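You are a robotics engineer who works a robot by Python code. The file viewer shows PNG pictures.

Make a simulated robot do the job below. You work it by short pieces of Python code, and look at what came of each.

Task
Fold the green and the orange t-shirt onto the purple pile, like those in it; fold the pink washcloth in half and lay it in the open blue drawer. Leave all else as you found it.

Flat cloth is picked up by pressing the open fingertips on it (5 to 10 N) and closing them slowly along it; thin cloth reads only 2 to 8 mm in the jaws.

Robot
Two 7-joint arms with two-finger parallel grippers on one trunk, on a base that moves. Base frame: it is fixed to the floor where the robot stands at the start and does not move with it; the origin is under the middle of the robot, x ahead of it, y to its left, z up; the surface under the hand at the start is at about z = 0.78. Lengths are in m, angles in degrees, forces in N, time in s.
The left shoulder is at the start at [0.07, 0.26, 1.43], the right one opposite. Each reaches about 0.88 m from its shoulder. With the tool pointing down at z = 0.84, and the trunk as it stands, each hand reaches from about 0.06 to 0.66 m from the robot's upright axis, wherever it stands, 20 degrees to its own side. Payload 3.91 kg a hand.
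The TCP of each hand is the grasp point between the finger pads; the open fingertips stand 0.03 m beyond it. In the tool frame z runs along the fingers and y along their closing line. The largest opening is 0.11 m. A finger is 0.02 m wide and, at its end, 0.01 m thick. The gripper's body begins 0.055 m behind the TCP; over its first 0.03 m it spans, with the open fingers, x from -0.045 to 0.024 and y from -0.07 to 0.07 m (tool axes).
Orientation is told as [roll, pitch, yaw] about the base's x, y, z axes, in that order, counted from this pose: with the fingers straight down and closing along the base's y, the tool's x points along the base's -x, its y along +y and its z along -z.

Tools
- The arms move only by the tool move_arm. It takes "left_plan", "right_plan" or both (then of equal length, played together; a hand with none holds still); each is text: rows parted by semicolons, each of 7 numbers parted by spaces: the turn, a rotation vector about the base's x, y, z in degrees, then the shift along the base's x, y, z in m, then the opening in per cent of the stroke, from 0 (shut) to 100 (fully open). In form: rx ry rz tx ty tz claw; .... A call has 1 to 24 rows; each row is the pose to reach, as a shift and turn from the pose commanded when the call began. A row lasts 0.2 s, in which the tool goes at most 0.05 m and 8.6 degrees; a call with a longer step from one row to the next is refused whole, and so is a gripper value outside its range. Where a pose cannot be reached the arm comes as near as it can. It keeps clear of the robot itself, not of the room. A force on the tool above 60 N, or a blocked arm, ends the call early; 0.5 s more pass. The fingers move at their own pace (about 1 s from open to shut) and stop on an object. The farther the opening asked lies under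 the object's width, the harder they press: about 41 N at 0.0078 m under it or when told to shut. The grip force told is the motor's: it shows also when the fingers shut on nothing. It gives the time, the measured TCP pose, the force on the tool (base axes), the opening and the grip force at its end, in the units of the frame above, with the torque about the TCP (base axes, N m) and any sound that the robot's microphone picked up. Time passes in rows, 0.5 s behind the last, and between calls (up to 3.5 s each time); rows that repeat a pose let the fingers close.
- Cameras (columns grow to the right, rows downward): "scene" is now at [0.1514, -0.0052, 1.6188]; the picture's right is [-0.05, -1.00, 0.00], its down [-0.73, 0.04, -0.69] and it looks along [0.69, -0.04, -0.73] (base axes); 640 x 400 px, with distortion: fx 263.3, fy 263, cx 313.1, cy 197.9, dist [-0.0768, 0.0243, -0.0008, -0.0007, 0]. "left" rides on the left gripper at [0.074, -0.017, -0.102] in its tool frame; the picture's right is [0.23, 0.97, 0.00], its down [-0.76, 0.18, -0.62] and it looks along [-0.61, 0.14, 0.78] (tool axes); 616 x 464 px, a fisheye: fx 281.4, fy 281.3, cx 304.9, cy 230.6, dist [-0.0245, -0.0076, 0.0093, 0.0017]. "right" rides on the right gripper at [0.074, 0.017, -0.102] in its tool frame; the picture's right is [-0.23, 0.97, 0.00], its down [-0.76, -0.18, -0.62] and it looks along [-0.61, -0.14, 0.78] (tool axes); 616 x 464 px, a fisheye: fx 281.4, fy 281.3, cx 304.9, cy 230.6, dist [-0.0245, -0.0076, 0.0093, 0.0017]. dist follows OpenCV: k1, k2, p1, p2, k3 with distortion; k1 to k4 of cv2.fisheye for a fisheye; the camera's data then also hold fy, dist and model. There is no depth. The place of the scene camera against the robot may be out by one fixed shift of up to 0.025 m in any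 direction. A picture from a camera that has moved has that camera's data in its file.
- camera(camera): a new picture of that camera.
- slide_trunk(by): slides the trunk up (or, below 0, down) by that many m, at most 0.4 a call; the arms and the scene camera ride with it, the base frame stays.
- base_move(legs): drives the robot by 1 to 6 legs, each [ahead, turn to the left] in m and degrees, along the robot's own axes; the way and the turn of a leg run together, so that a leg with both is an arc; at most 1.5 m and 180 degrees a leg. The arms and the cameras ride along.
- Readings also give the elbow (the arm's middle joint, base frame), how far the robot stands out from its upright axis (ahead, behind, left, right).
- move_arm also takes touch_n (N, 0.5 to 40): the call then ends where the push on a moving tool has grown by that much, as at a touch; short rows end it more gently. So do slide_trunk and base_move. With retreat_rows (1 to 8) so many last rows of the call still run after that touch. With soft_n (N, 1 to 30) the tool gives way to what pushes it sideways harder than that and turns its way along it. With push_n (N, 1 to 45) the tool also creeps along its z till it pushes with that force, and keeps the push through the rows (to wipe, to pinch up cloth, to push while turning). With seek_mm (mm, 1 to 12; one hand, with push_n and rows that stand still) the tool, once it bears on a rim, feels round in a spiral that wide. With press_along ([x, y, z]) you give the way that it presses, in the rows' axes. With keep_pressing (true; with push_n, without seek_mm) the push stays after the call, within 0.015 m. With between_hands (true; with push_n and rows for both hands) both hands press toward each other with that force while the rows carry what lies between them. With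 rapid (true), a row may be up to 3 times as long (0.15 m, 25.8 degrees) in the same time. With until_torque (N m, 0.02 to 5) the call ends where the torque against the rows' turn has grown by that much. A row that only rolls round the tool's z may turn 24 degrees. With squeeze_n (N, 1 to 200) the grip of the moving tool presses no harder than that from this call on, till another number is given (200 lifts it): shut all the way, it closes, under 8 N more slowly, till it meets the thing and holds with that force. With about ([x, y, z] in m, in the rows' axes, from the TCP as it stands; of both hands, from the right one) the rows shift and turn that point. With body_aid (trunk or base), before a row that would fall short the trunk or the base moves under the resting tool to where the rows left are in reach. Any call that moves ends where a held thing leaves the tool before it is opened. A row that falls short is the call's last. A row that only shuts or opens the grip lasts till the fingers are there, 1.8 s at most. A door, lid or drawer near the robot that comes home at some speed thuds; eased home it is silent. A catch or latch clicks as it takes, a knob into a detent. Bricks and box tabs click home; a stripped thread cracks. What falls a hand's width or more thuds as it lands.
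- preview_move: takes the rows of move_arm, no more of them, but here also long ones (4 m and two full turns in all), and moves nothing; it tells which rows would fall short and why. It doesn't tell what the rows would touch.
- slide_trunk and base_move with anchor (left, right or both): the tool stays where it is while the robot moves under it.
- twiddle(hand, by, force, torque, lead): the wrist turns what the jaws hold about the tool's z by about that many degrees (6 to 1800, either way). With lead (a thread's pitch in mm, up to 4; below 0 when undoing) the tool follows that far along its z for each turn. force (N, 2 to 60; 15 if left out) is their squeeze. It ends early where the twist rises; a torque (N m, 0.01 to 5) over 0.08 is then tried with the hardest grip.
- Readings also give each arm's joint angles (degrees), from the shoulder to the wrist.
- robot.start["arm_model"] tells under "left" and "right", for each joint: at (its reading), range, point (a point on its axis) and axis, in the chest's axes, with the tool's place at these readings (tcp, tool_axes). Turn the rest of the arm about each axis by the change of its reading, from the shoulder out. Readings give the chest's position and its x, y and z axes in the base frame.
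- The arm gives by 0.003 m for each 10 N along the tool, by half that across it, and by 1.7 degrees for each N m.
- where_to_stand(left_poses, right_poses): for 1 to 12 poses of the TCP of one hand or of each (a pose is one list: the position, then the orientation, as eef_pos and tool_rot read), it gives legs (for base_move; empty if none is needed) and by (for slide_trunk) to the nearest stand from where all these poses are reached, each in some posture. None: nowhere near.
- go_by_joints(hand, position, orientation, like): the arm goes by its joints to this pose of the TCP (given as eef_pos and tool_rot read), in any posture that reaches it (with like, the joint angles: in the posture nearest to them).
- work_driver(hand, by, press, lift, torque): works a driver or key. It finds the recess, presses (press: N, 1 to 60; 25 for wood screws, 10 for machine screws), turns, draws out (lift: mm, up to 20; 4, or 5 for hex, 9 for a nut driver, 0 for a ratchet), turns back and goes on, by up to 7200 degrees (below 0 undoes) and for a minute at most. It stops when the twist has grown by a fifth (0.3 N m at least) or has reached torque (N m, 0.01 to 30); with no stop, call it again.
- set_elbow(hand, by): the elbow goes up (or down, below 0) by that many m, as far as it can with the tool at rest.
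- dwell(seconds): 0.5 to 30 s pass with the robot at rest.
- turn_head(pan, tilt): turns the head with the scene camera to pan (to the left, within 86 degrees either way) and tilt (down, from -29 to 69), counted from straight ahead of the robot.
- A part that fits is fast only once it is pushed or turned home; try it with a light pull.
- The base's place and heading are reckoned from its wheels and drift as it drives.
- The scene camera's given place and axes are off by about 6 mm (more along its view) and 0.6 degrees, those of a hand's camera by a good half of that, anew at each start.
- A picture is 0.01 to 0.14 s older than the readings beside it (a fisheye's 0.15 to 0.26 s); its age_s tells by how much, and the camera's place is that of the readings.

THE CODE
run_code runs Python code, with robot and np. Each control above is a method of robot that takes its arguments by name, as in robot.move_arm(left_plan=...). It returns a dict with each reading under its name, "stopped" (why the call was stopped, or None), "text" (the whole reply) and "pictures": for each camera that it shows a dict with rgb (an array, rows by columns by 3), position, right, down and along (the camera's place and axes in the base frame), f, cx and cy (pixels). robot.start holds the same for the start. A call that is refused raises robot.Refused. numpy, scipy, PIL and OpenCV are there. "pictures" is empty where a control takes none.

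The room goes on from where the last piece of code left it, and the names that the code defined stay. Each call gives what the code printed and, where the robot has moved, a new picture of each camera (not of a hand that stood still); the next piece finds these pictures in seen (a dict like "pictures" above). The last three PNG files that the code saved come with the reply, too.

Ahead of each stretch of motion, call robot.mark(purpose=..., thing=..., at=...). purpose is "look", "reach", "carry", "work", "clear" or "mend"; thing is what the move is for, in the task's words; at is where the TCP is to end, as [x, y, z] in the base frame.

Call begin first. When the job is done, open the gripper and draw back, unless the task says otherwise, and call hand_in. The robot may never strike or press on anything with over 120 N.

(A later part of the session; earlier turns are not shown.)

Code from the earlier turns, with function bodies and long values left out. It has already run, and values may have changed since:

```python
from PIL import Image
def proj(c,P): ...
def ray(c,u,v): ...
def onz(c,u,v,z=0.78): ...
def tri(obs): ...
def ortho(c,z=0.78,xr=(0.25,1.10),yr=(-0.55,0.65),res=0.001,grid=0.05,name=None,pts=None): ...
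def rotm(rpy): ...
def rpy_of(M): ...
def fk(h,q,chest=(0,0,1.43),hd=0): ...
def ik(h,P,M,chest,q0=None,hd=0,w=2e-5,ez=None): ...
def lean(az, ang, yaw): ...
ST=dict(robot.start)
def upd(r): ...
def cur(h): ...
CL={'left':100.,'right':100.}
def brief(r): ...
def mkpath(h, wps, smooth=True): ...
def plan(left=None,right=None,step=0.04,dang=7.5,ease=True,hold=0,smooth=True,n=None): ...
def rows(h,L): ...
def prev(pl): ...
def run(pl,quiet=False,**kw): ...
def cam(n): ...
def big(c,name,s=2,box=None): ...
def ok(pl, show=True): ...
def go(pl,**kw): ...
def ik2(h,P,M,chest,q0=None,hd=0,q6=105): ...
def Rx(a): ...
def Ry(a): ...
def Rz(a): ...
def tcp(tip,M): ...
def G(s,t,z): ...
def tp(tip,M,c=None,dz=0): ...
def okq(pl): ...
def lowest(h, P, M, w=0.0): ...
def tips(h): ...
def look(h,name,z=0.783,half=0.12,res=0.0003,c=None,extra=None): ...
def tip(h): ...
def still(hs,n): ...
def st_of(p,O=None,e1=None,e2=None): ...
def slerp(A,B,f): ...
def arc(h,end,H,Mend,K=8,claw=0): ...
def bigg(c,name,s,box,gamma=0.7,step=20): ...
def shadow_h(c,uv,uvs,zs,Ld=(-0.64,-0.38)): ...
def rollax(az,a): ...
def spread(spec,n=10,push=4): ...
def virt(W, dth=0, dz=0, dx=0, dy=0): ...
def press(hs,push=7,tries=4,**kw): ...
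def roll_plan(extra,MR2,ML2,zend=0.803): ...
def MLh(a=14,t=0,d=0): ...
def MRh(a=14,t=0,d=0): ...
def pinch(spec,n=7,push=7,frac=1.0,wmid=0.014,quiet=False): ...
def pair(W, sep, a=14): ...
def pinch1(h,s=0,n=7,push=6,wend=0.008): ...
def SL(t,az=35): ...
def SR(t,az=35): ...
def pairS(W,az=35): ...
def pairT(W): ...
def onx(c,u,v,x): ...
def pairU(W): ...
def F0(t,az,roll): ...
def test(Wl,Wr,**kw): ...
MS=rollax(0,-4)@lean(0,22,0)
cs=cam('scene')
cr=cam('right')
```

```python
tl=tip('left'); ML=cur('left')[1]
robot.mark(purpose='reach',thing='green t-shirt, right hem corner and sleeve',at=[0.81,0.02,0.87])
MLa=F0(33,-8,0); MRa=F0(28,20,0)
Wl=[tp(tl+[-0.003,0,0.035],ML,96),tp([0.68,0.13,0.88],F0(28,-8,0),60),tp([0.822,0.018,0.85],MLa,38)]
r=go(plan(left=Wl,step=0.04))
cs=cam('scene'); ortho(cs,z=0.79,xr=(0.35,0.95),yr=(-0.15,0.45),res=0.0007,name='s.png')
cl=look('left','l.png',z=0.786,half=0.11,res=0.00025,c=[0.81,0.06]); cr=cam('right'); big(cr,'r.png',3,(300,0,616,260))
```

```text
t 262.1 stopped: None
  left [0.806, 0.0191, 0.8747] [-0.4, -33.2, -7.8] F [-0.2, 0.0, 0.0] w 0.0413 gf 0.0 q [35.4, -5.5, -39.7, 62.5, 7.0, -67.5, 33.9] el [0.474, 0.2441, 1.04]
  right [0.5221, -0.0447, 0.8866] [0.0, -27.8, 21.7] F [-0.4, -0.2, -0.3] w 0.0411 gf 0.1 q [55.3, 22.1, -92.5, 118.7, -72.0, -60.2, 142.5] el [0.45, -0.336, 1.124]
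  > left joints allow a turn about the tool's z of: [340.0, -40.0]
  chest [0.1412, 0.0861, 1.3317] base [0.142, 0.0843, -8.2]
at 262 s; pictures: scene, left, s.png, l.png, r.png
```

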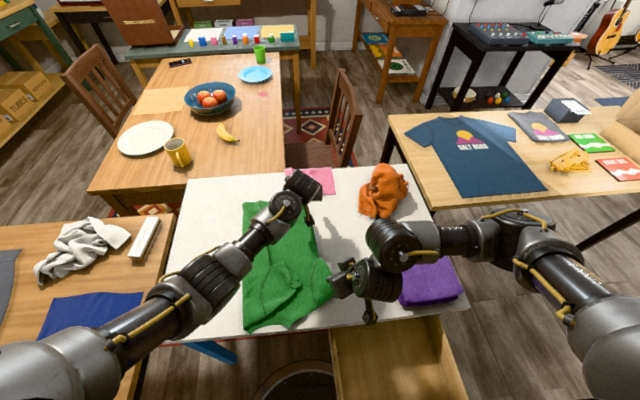

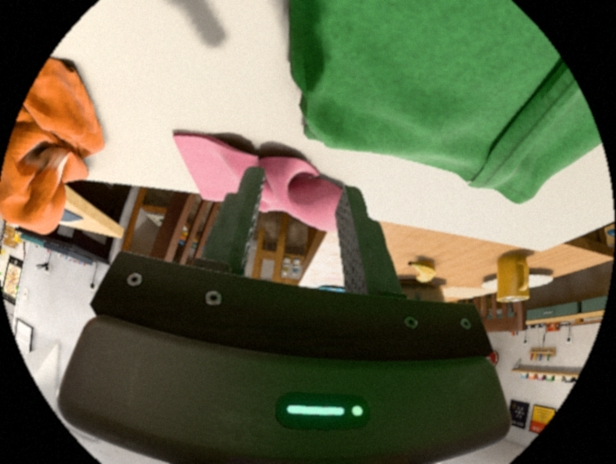

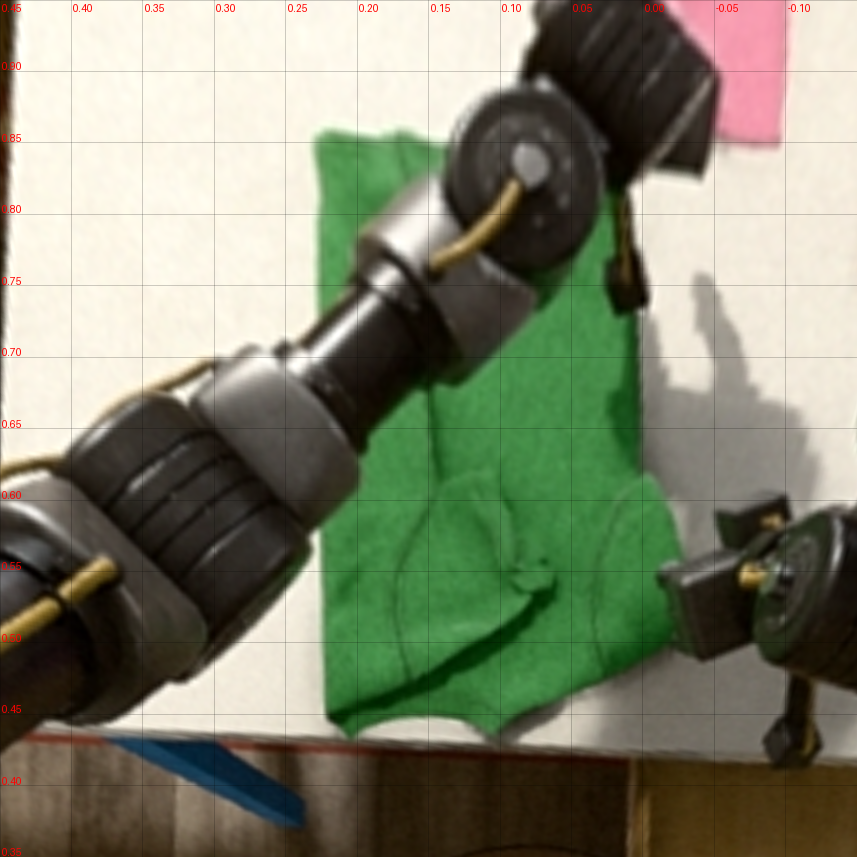

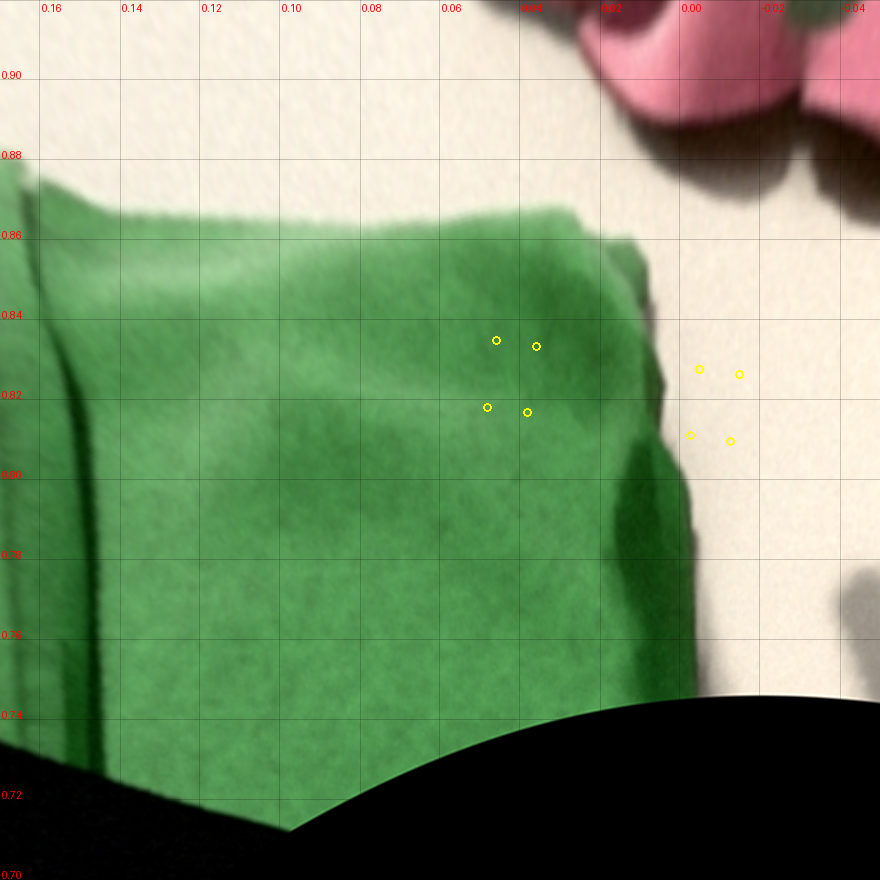

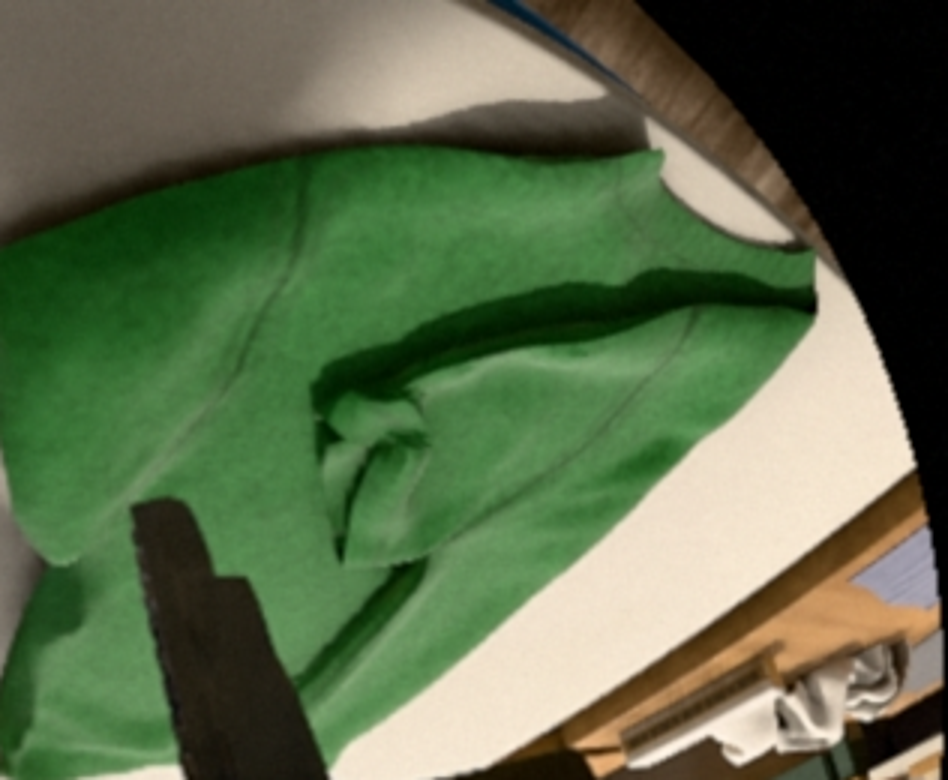

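```python
MLa=F0(33,-3,0)
Wl=[tp([0.832,0.009,0.815],MLa,37),tp([0.835,0.008,0.792],MLa,37)]
Wr=[tp([0.535,-0.037,0.82],MRa,38),tp([0.535,-0.036,0.792],MRa,38)]
r=go(plan(left=Wl,right=Wr,step=0.025),quiet=True)
r=press(['left','right'],push=5)
cl=look('left','l0.png',z=0.786,half=0.08,res=0.0003); cr=look('right','r0.png',z=0.785,half=0.08,res=0.0003)
Image.fromarray(np.hstack([np.array(Image.open(n).convert('RGB'))[:530,:530] for n in('l0.png','r0.png')])).save('a.png')
r=pinch({'left':1,'right':1},n=7,push=4)
print(tip('left'),tip('right'))
cl=cam('left'); cr=cam('right')
Image.fromarray(np.hstack([cl['rgb'][40:260,180:440],cr['rgb'][40:260,180:440]])).resize((1300,550),Image.BICUBIC).save('b.png')
```

```text
press 1 [(array([0.834, 0.008, 0.788]), [-1.4, 0.1, 4.5]), (array([ 0.535, -0.036,  0.787]), [-0.1, -0.8, 5.1])]
t 267.4 stopped: None
  left [0.8187, 0.0266, 0.8133] [-0.2, -33.1, -3.3] F [-0.3, -1.1, 3.4] w 0.0026 gf 40.5 q [38.3, -9.3, -40.4, 42.7, 9.4, -54.1, 37.8] el [0.481, 0.218, 1.0569]
  right [0.5151, -0.0247, 0.8132] [0.0, -28.5, 20.3] F [-0.4, -1.8, 5.1] w 0.0026 gf 40.9 q [47.1, 23.1, -99.3, 107.8, -36.2, -63.6, 110.6] el [0.413, -0.337, 1.084]
  > left joints allow a turn about the tool's z of: [340.0, -30.0]
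  > right joints allow a turn about the tool's z of: [200.0, -330.0]
  chest [0.1404, 0.087, 1.3324] base [0.142, 0.0842, -8.2]
[0.835 0.026 0.788] [ 0.529 -0.02   0.787]
at 267 s; pictures: scene, right, left, r0.png, a.png, b.png
```

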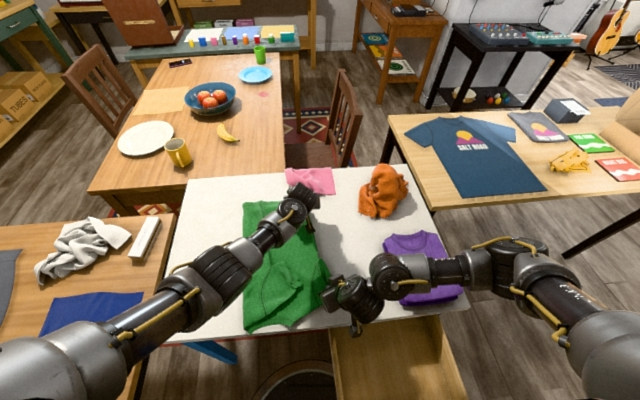

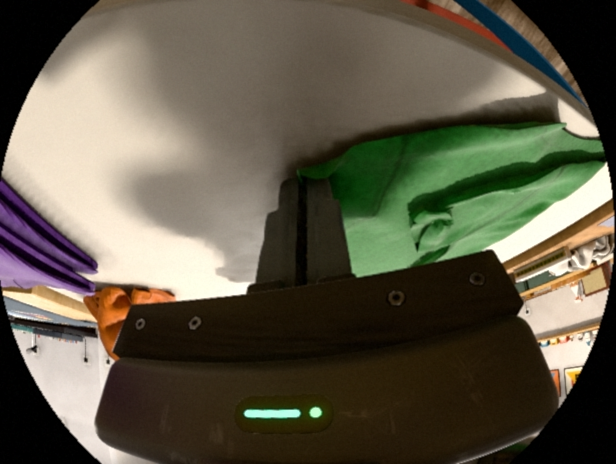

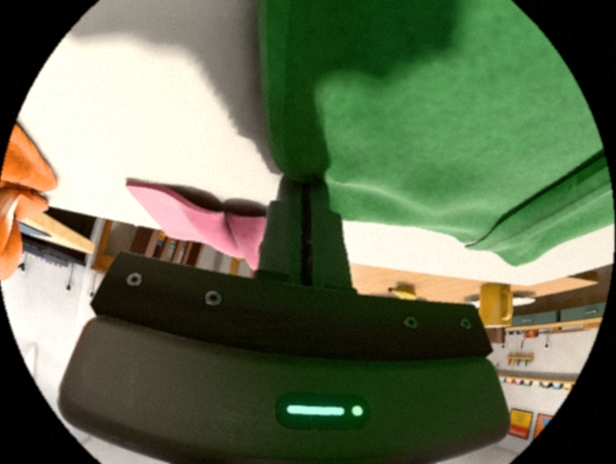

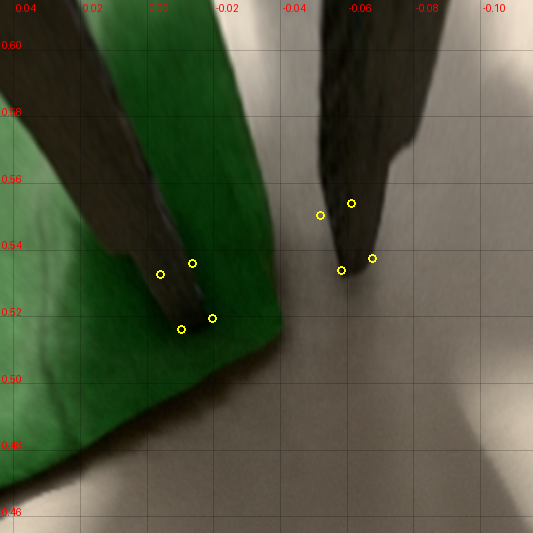

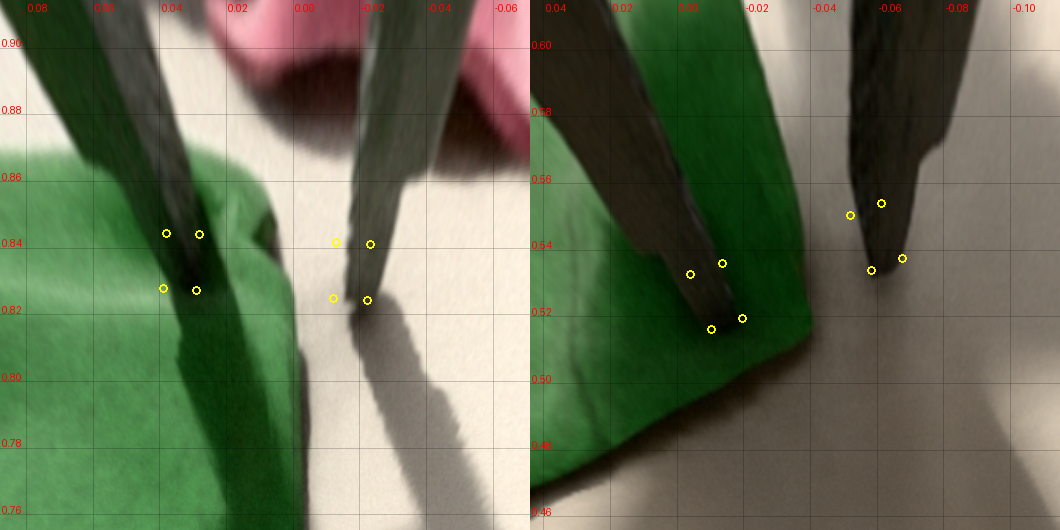

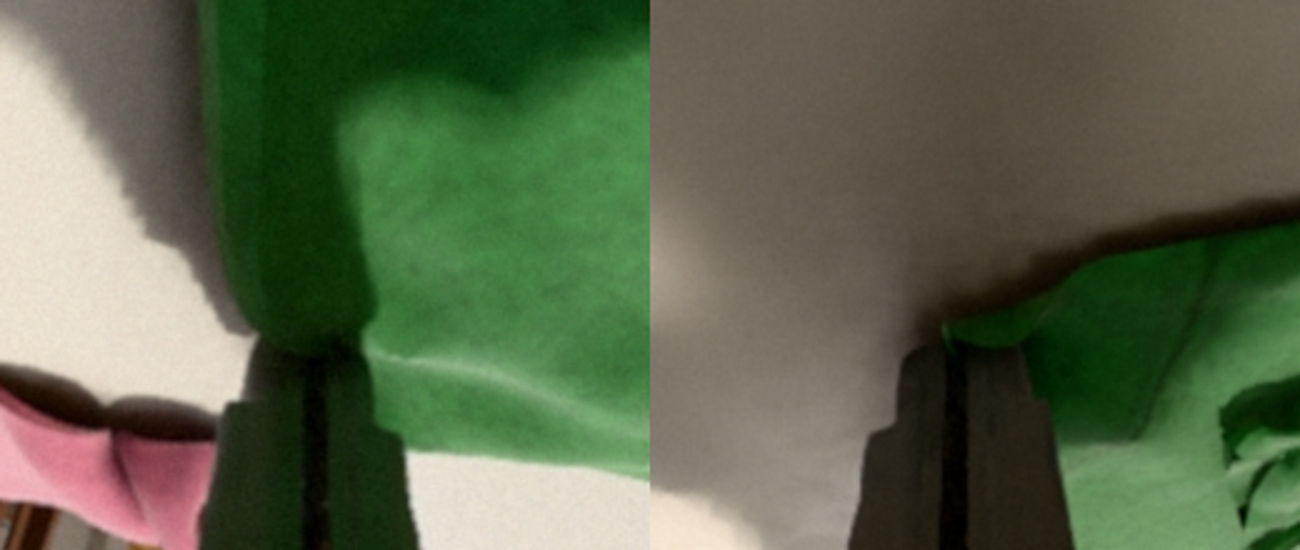

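```python
robot.mark(purpose='work',thing='green t-shirt, fold right side',at=[0.512,0.095,0.83])
for Me in (F0(40,20,-10),F0(38,22,-5),F0(35,24,0)):
    pl=plan(left=arc('left',[0.838,0.086,0.797],0.022,F0(33,-6,-25)),right=arc('right',[0.527,0.10,0.806],0.04,Me),step=0.02)
    if ok(pl): break
r=run(pl)
cs=cam('scene'); ortho(cs,z=0.79,xr=(0.35,0.95),yr=(-0.15,0.45),res=0.0007,name='s.png')
cl=look('left','l.png',z=0.788,half=0.13,res=0.0003,c=[0.80,0.12]); cr=look('right','r.png',z=0.788,half=0.13,res=0.0003,c=[0.54,0.12])
```

```text
preview(10 rows): every row is in reach
t 270.1 stopped: None
  left [0.8217, 0.0992, 0.8166] [-29.7, -32.0, 10.6] F [-0.8, 0.0, 0.4] w 0.0026 gf 40.6 q [26.0, -2.4, -8.1, 60.6, -20.2, -43.8, 38.7] el [0.436, 0.286, 1.006]
  right [0.5095, 0.098, 0.8285] [-11.6, -35.5, 27.1] F [-0.5, 0.0, 0.0] w 0.0026 gf 40.8 q [45.5, -0.9, -101.0, 95.8, -58.6, -81.3, 132.3] el [0.441, -0.183, 1.063]
  > left joints allow a turn about the tool's z of: [330.0, -40.0]
  > right joints allow a turn about the tool's z of: [200.0, -120.0]
  chest [0.1411, 0.0865, 1.3325] base [0.142, 0.0843, -8.2]
at 270 s; pictures: scene, right, left, s.png, l.png, r.png
```

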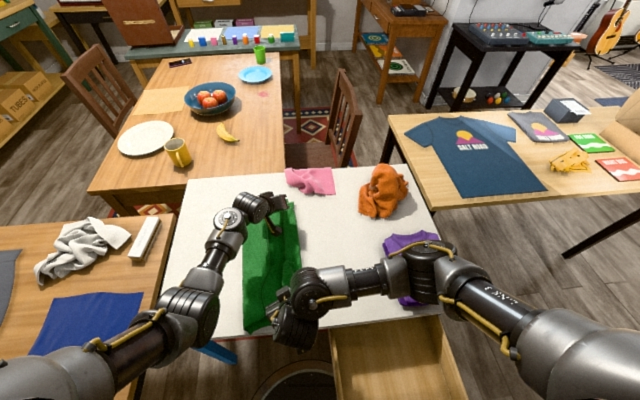

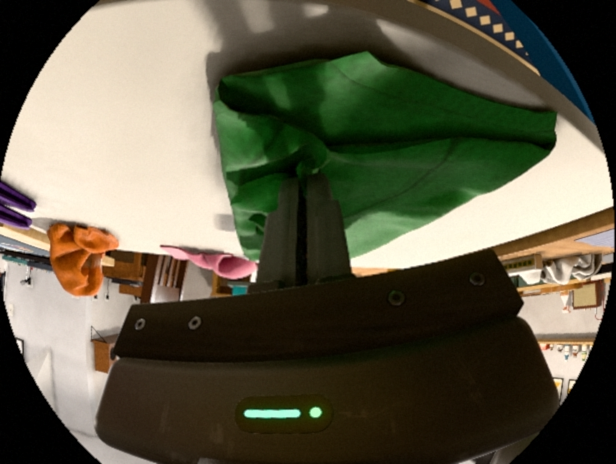

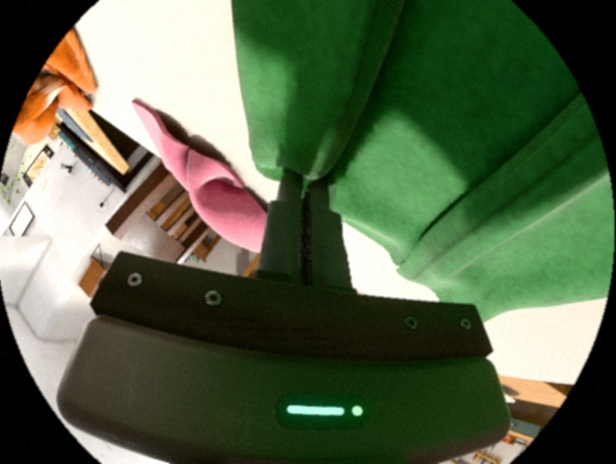

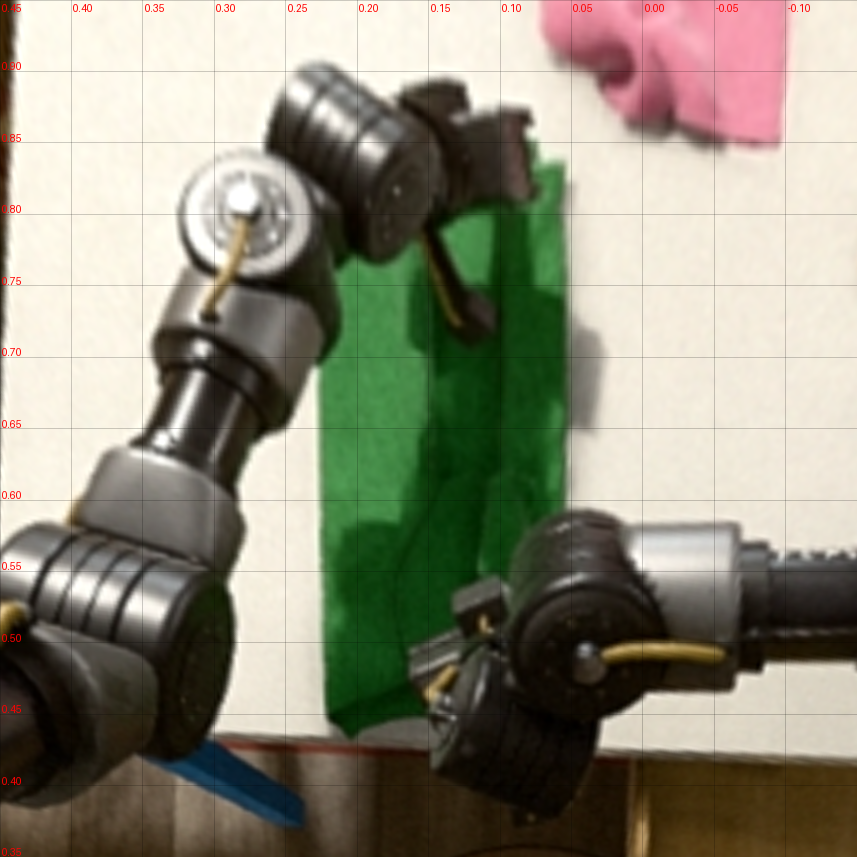

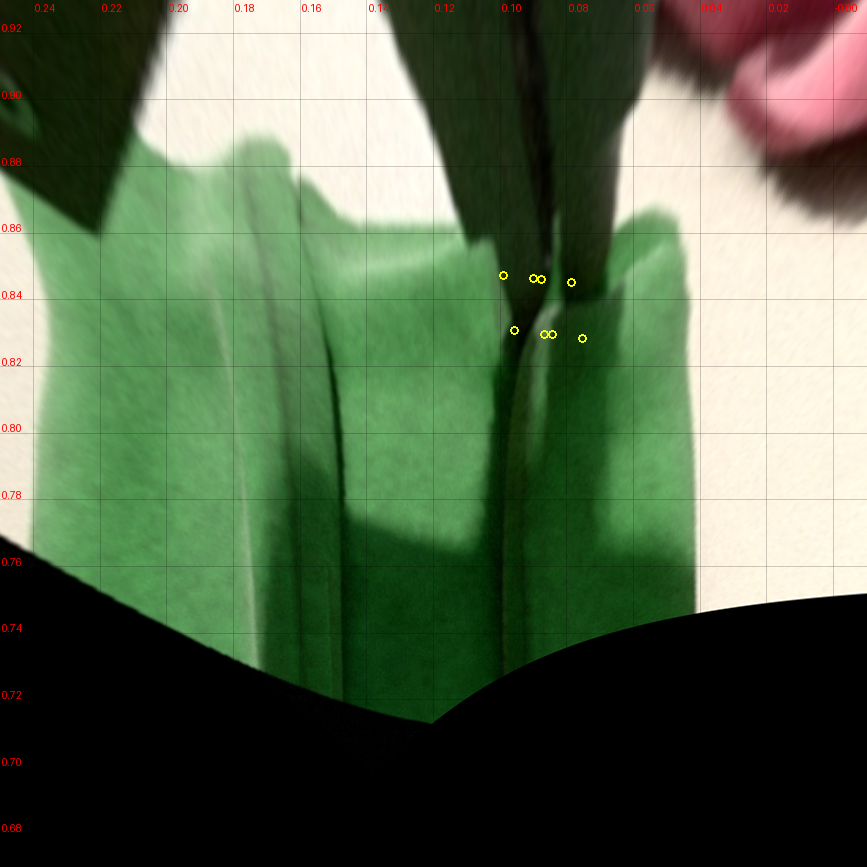

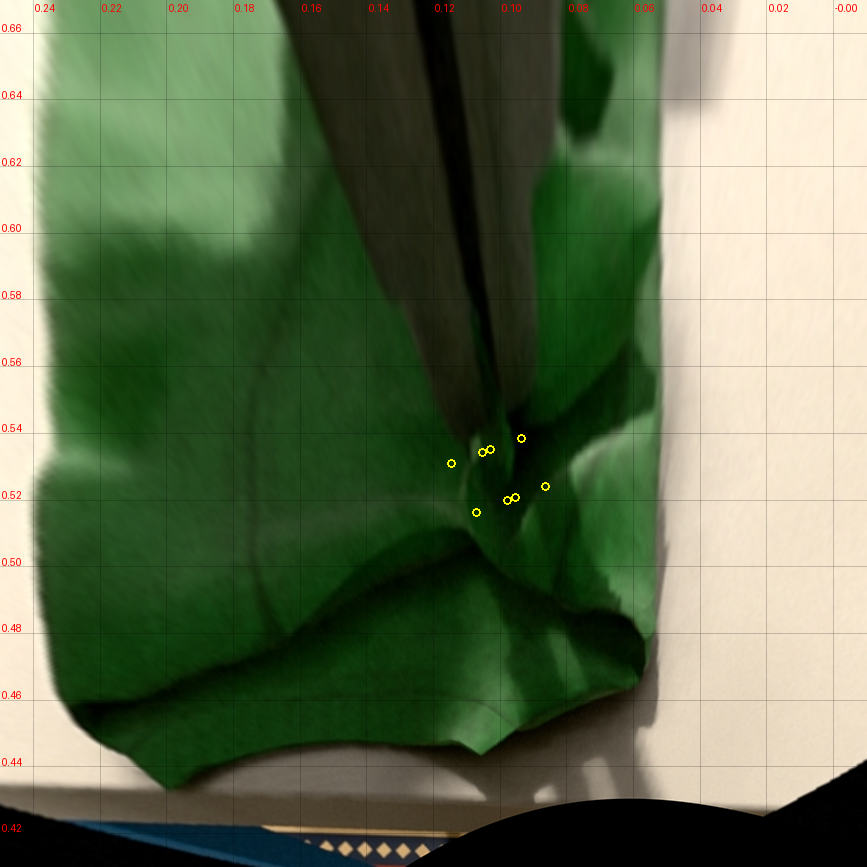

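```python
tl=tip('left'); tr=tip('right'); ML=cur('left')[1]; MR=cur('right')[1]
a=[tp(tl+[0,0.004,0.001],ML,0),tp(tl+[0,0.009,0.0],ML,0),tp(tl+[0,0.011,0.0],ML,10),tp(tl+[0,0.016,0.006],ML,20),tp(tl+[0,0.019,0.012],ML,22)]
b=[tp(tr+[0,0.008,0.001],MR,0),tp(tr+[0,0.018,0.0],MR,0),tp(tr+[0,0.02,0.0],MR,10),tp(tr+[0,0.023,0.003],MR,20),tp(tr+[0,0.024,0.007],MR,22)]
r=go({'left':a,'right':b},quiet=True)
robot.mark(purpose='clear',thing='green t-shirt',at=[0.51,0.07,0.89])
MS2=rollax(0,4)@lean(12,30,12)
Wl=[tp(tl+[-0.015,0.03,0.04],ML,24),tp([0.80,0.21,0.89],F0(30,-15,-5),30)]
Wr=[tp(tr+[-0.012,0.02,0.04],MR,22),tp([0.54,0.065,0.865],MS2,0)]
r=go(plan(left=Wl,right=Wr,step=0.035))
cs=cam('scene'); ortho(cs,z=0.79,xr=(0.35,0.95),yr=(-0.15,0.45),res=0.0007,name='s.png')
cl=cam('left'); big(cl,'l.png',2,(0,0,616,300)); cr=look('right','r.png',z=0.798,half=0.11,res=0.00025,c=[0.55,0.12])
```

```text
t 273.3 stopped: None
  left [0.786, 0.2163, 0.9154] [-5.9, -31.1, -12.1] F [-0.2, -0.2, -0.1] w 0.0325 gf 0.1 q [23.6, 0.6, 8.3, 88.9, -54.0, -78.4, 41.8] el [0.426, 0.317, 0.998]
  right [0.5252, 0.0599, 0.8901] [4.7, -30.8, 9.4] F [-0.4, 0.2, -0.5] w 0.0 gf 31.7 q [14.9, 2.8, -46.9, 110.3, -64.6, -88.4, 94.9] el [0.29, -0.193, 0.971]
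  > left joints allow a turn about the tool's z of: [320.0, -120.0]
  > right joints allow a turn about the tool's z of: [180.0, -280.0]
  chest [0.1411, 0.0865, 1.3319] base [0.142, 0.0842, -8.2]
at 273 s; pictures: scene, right, left, s.png, l.png, r.png
```

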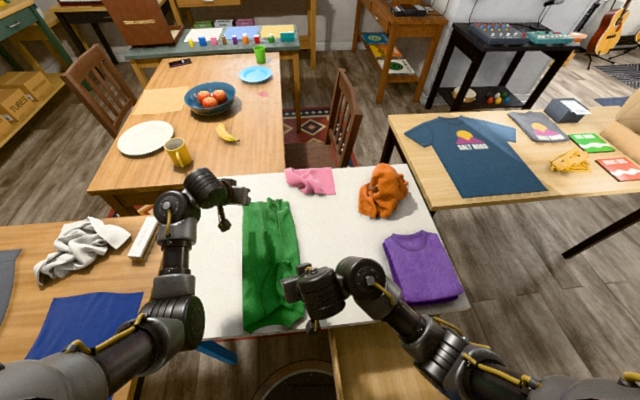

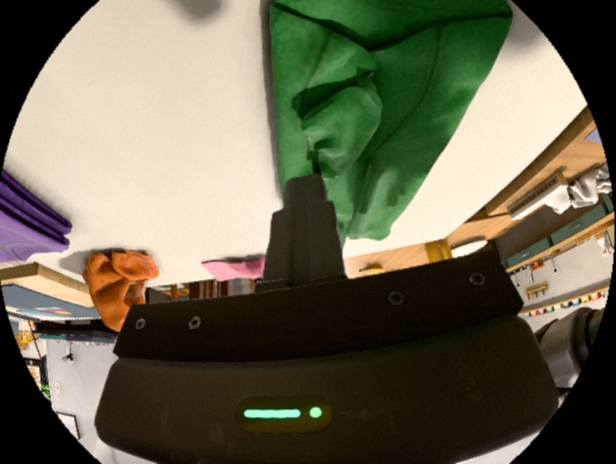

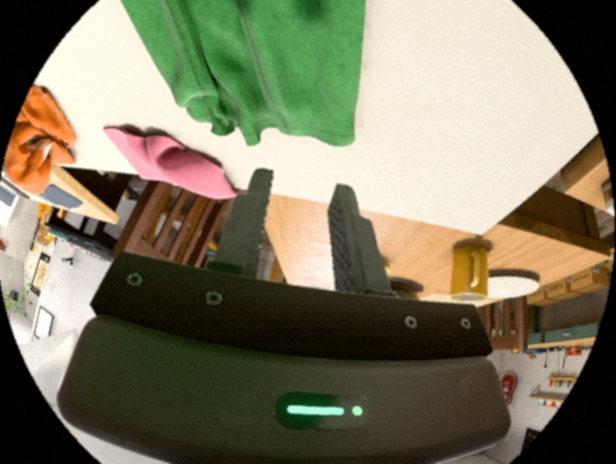

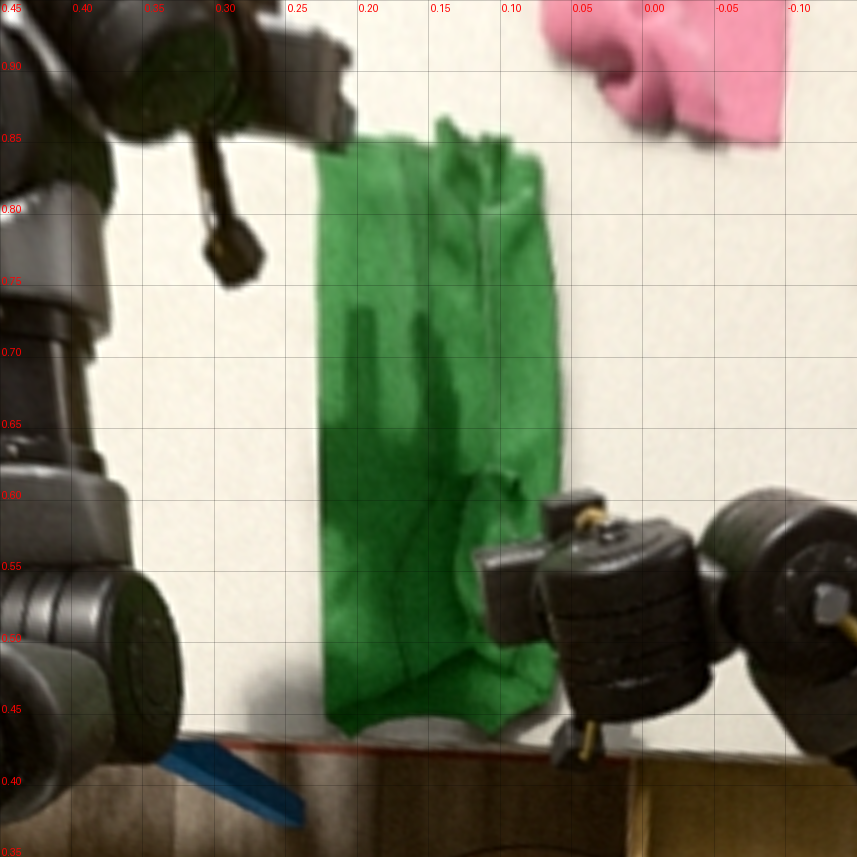

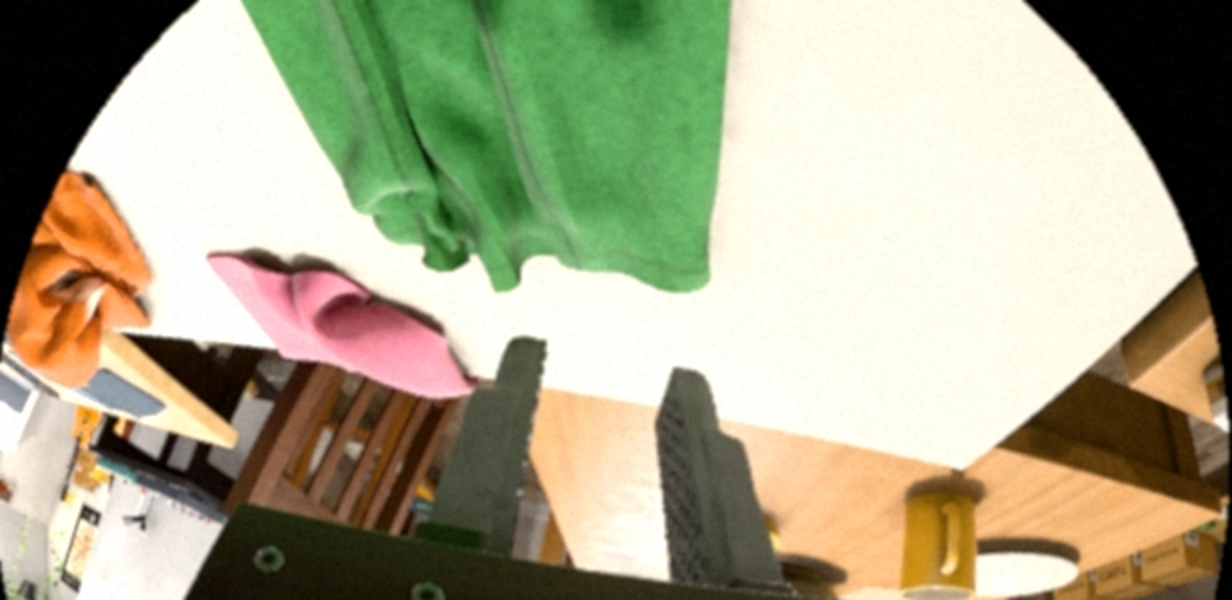

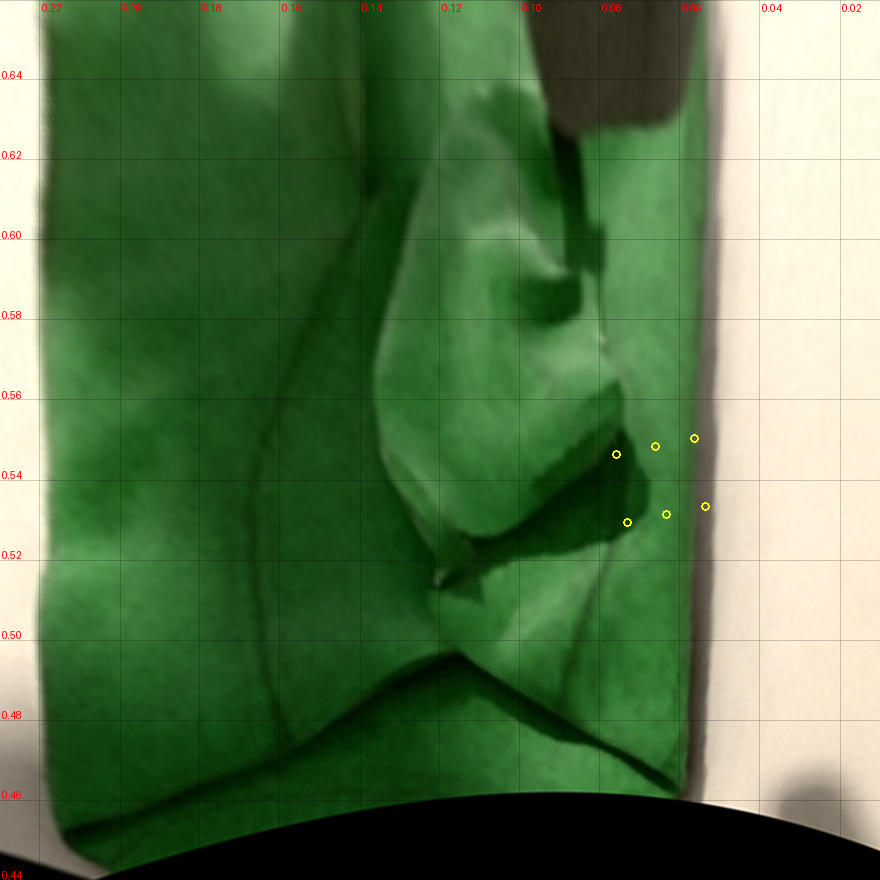

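```python
robot.mark(purpose='work',thing='green t-shirt, smooth right sleeve',at=[0.53,0.12,0.82])
MS2=rollax(8,5)@lean(8,30,8)
r=go(plan(right=[tp([0.548,0.05,0.83],MS2,0),tp([0.55,0.05,0.802],MS2,0),tp([0.55,0.062,0.798],MS2,0),tp([0.55,0.075,0.797],MS2,0)],step=0.018),quiet=True)
r=press(['right'],push=3.5)
cr=look('right','r.png',z=0.798,half=0.11,res=0.0004,c=[0.55,0.12])
r=spread({'right':(1,0.106)},n=10,push=3.5)
cs=cam('scene'); ortho(cs,z=0.79,xr=(0.35,0.95),yr=(-0.15,0.45),res=0.0007,name='s.png')
cr=look('right','r2.png',z=0.795,half=0.11,res=0.00025,c=[0.55,0.13])
```

```text
press 2 [(array([0.549, 0.076, 0.79 ]), [0.3, -0.5, 2.3])]
t 280.3 stopped: None
  left [0.7856, 0.2164, 0.915] [-5.9, -31.0, -12.0] F [-0.3, 0.0, 0.2] w 0.0325 gf 0.1 q [23.6, 0.4, 8.6, 89.0, -54.2, -78.6, 41.8] el [0.426, 0.316, 0.997]
  right [0.5275, 0.1225, 0.815] [4.8, -30.2, 5.6] F [0.0, -3.8, 4.4] w 0.1066 gf 1.5 q [35.8, 2.4, -87.6, 91.8, -33.0, -75.7, 109.1] el [0.395, -0.1981, 1.024]
  > right joints allow a turn about the tool's z of: [170.0, -360.0]
  chest [0.1409, 0.0866, 1.3312] base [0.142, 0.0842, -8.2]
at 280 s; pictures: scene, right, r.png, s.png, r2.png
```

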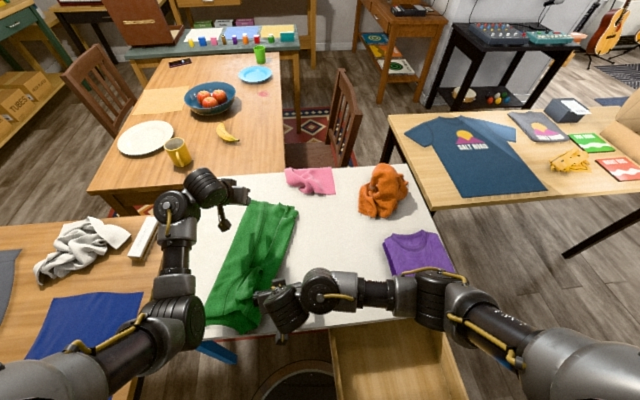

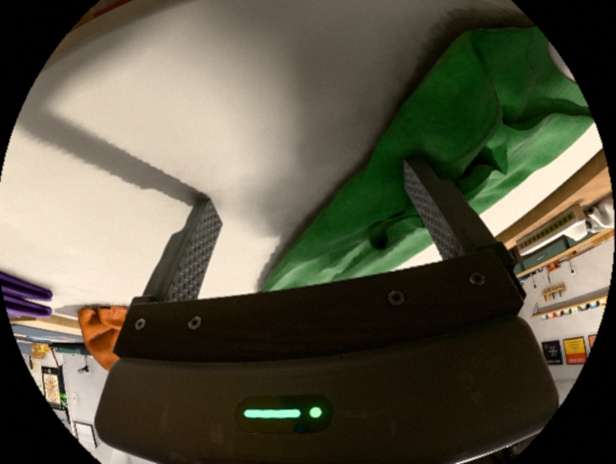

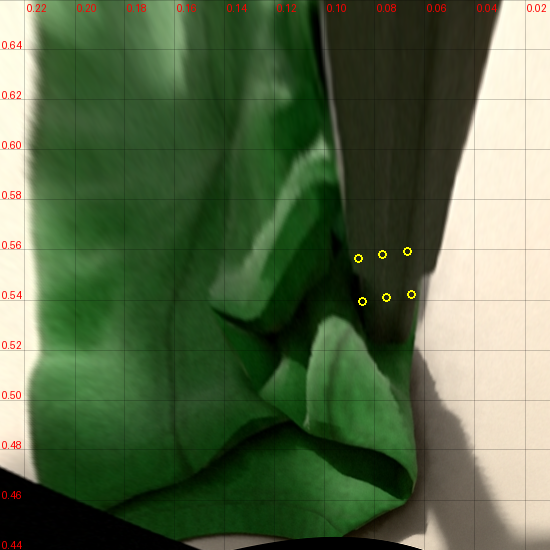

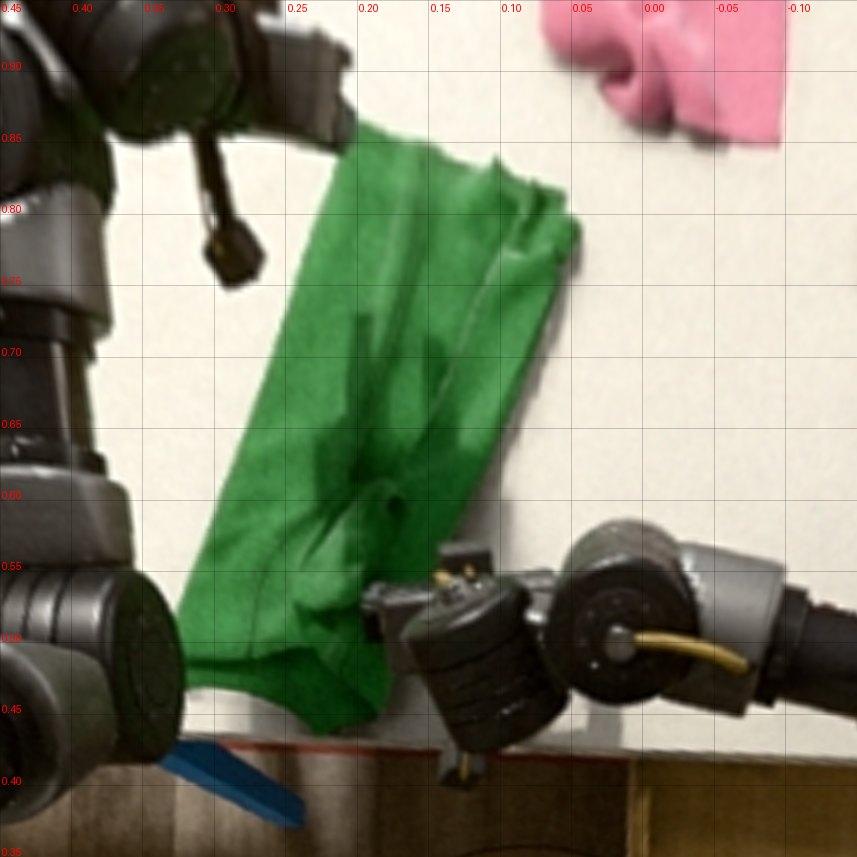

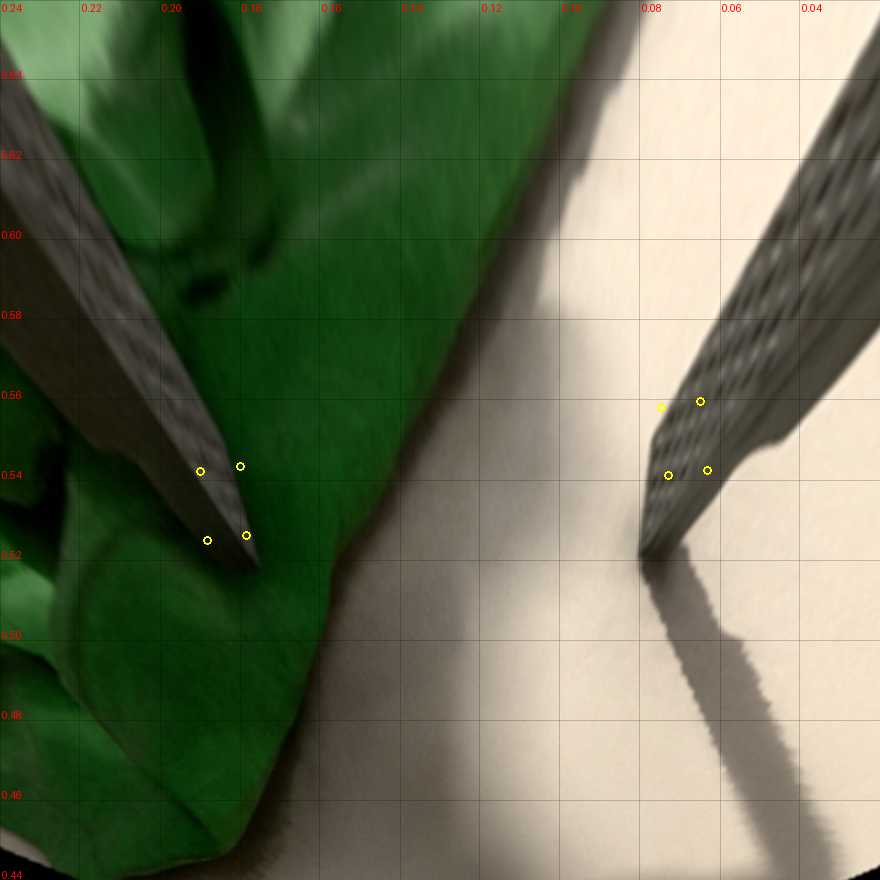

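```python
robot.mark(purpose='mend',thing='green t-shirt',at=[0.535,0.02,0.82])
p,M=cur('right'); w=ST['right_grip_width']
f0=p+M@np.array([0,w/2,0.03])
M2=rollax(8,-2)@lean(8,30,8)
L=[]
for i in range(1,13):
    Mi=slerp(M,M2,min(1,i/3)); s=max(0,(i-2)/10); s=0.5-0.5*np.cos(np.pi*s)
    f=f0+np.array([0.012,-0.102,0])*s+np.array([0,0,-0.003])*min(1,i/3)
    L.append((f-Mi@np.array([0,w/2,0.03]),Mi,CL['right']))
r=go({'right':L},push_n=3,press_along=[0,0,-1])
cs=cam('scene'); ortho(cs,z=0.79,xr=(0.35,0.95),yr=(-0.15,0.45),res=0.0007,name='s.png')
cr=look('right','r2.png',z=0.795,half=0.11,res=0.00025,c=[0.55,0.13])
```

```text
t 283.3 stopped: None
  left [0.7855, 0.2166, 0.9151] [-5.9, -31.0, -12.0] F [0.0, 0.1, -0.3] w 0.0325 gf 0.0 q [23.6, 0.4, 8.6, 89.0, -54.2, -78.6, 41.8] el [0.426, 0.316, 0.997]
  right [0.5385, 0.0252, 0.8155] [-1.1, -29.9, 8.8] F [-0.5, 1.3, 2.8] w 0.1066 gf 0.8 q [33.5, 14.1, -80.5, 100.3, -37.8, -77.2, 104.0] el [0.373, -0.2729, 1.022]
  > right joints allow a turn about the tool's z of: [200.0, -360.0]
  chest [0.1408, 0.0867, 1.3312] base [0.142, 0.0843, -8.2]
at 283 s; pictures: scene, right, s.png, r2.png
```

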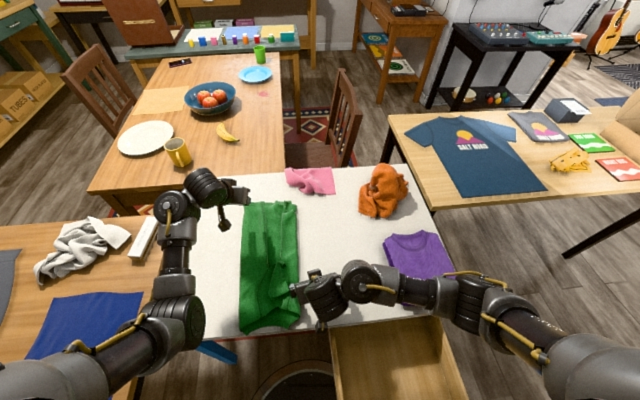

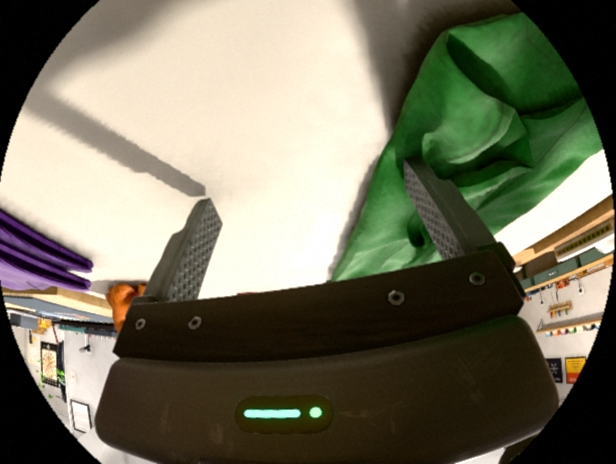

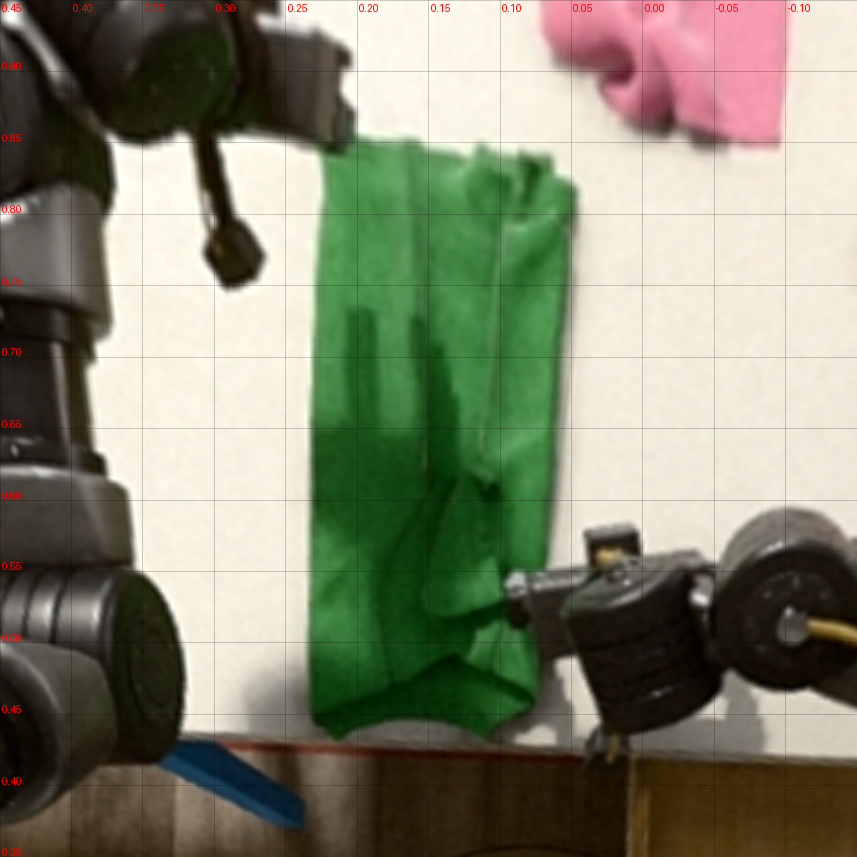

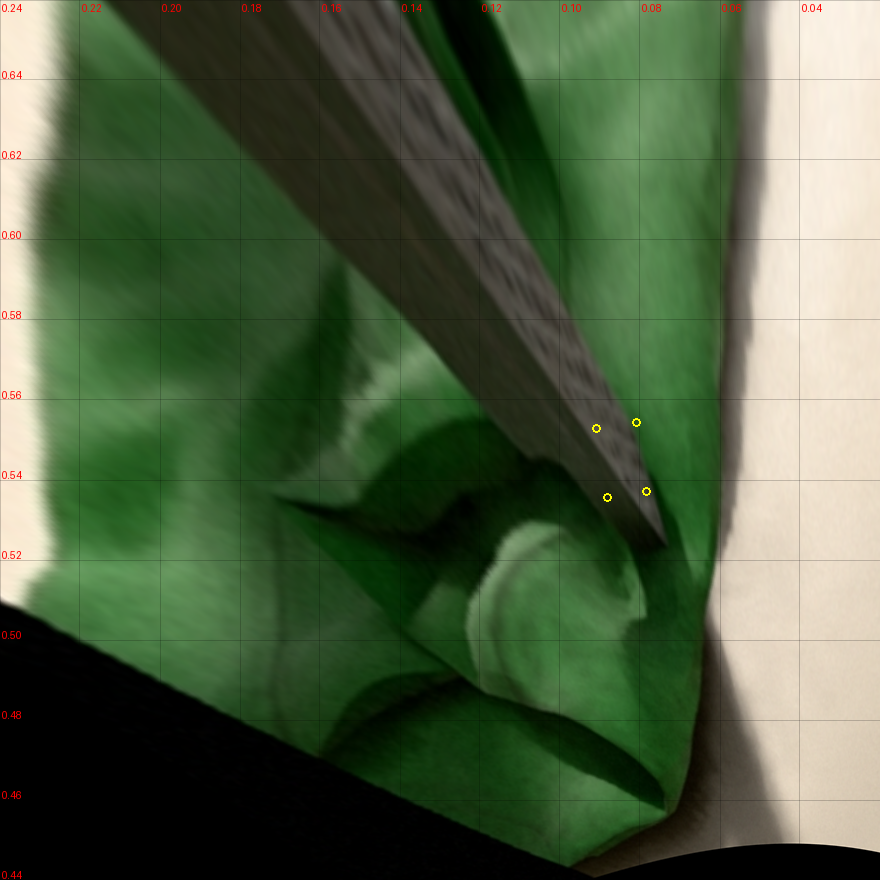

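```python
robot.mark(purpose='mend',thing='green t-shirt, right sleeve',at=[0.565,0.17,0.88])
for a in (35,30,25):
    pl=plan(left=[tp([0.68,0.21,0.89],slerp(cur('left')[1],MLh(a,10,0),0.55),30),tp([0.57,0.15,0.86],MLh(a,10,0),30)],step=0.04)
    if ok(pl): break
r=run(pl)
cs=cam('scene'); cl=cam('left'); cr=cam('right')
bigg(cl,'l.png',3,(150,0,480,260)); bigg(cr,'r.png',3.5,(350,20,616,260)); bigg(cs,'s.png',9,(230,250,320,340),step=10)
```

```text
preview(12 rows): every row is in reach
t 287.5 stopped: None
  left [0.566, 0.1668, 0.8845] [12.1, -34.1, -97.0] F [-0.3, -0.3, 0.1] w 0.0325 gf 0.0 q [24.6, 38.7, -46.8, 114.8, -61.1, -31.9, 39.9] el [0.426, 0.529, 1.059]
  right [0.5385, 0.0251, 0.8155] [-1.1, -29.9, 8.8] F [-0.8, 0.6, 2.9] w 0.1063 gf 0.6 q [33.5, 14.1, -80.5, 100.3, -37.8, -77.2, 104.0] el [0.373, -0.2729, 1.022]
  > left joints allow a turn about the tool's z of: [220.0, -130.0]
  chest [0.1409, 0.0868, 1.3312] base [0.142, 0.0843, -8.2]
at 288 s; pictures: scene, left, l.png, r.png, s.png
```

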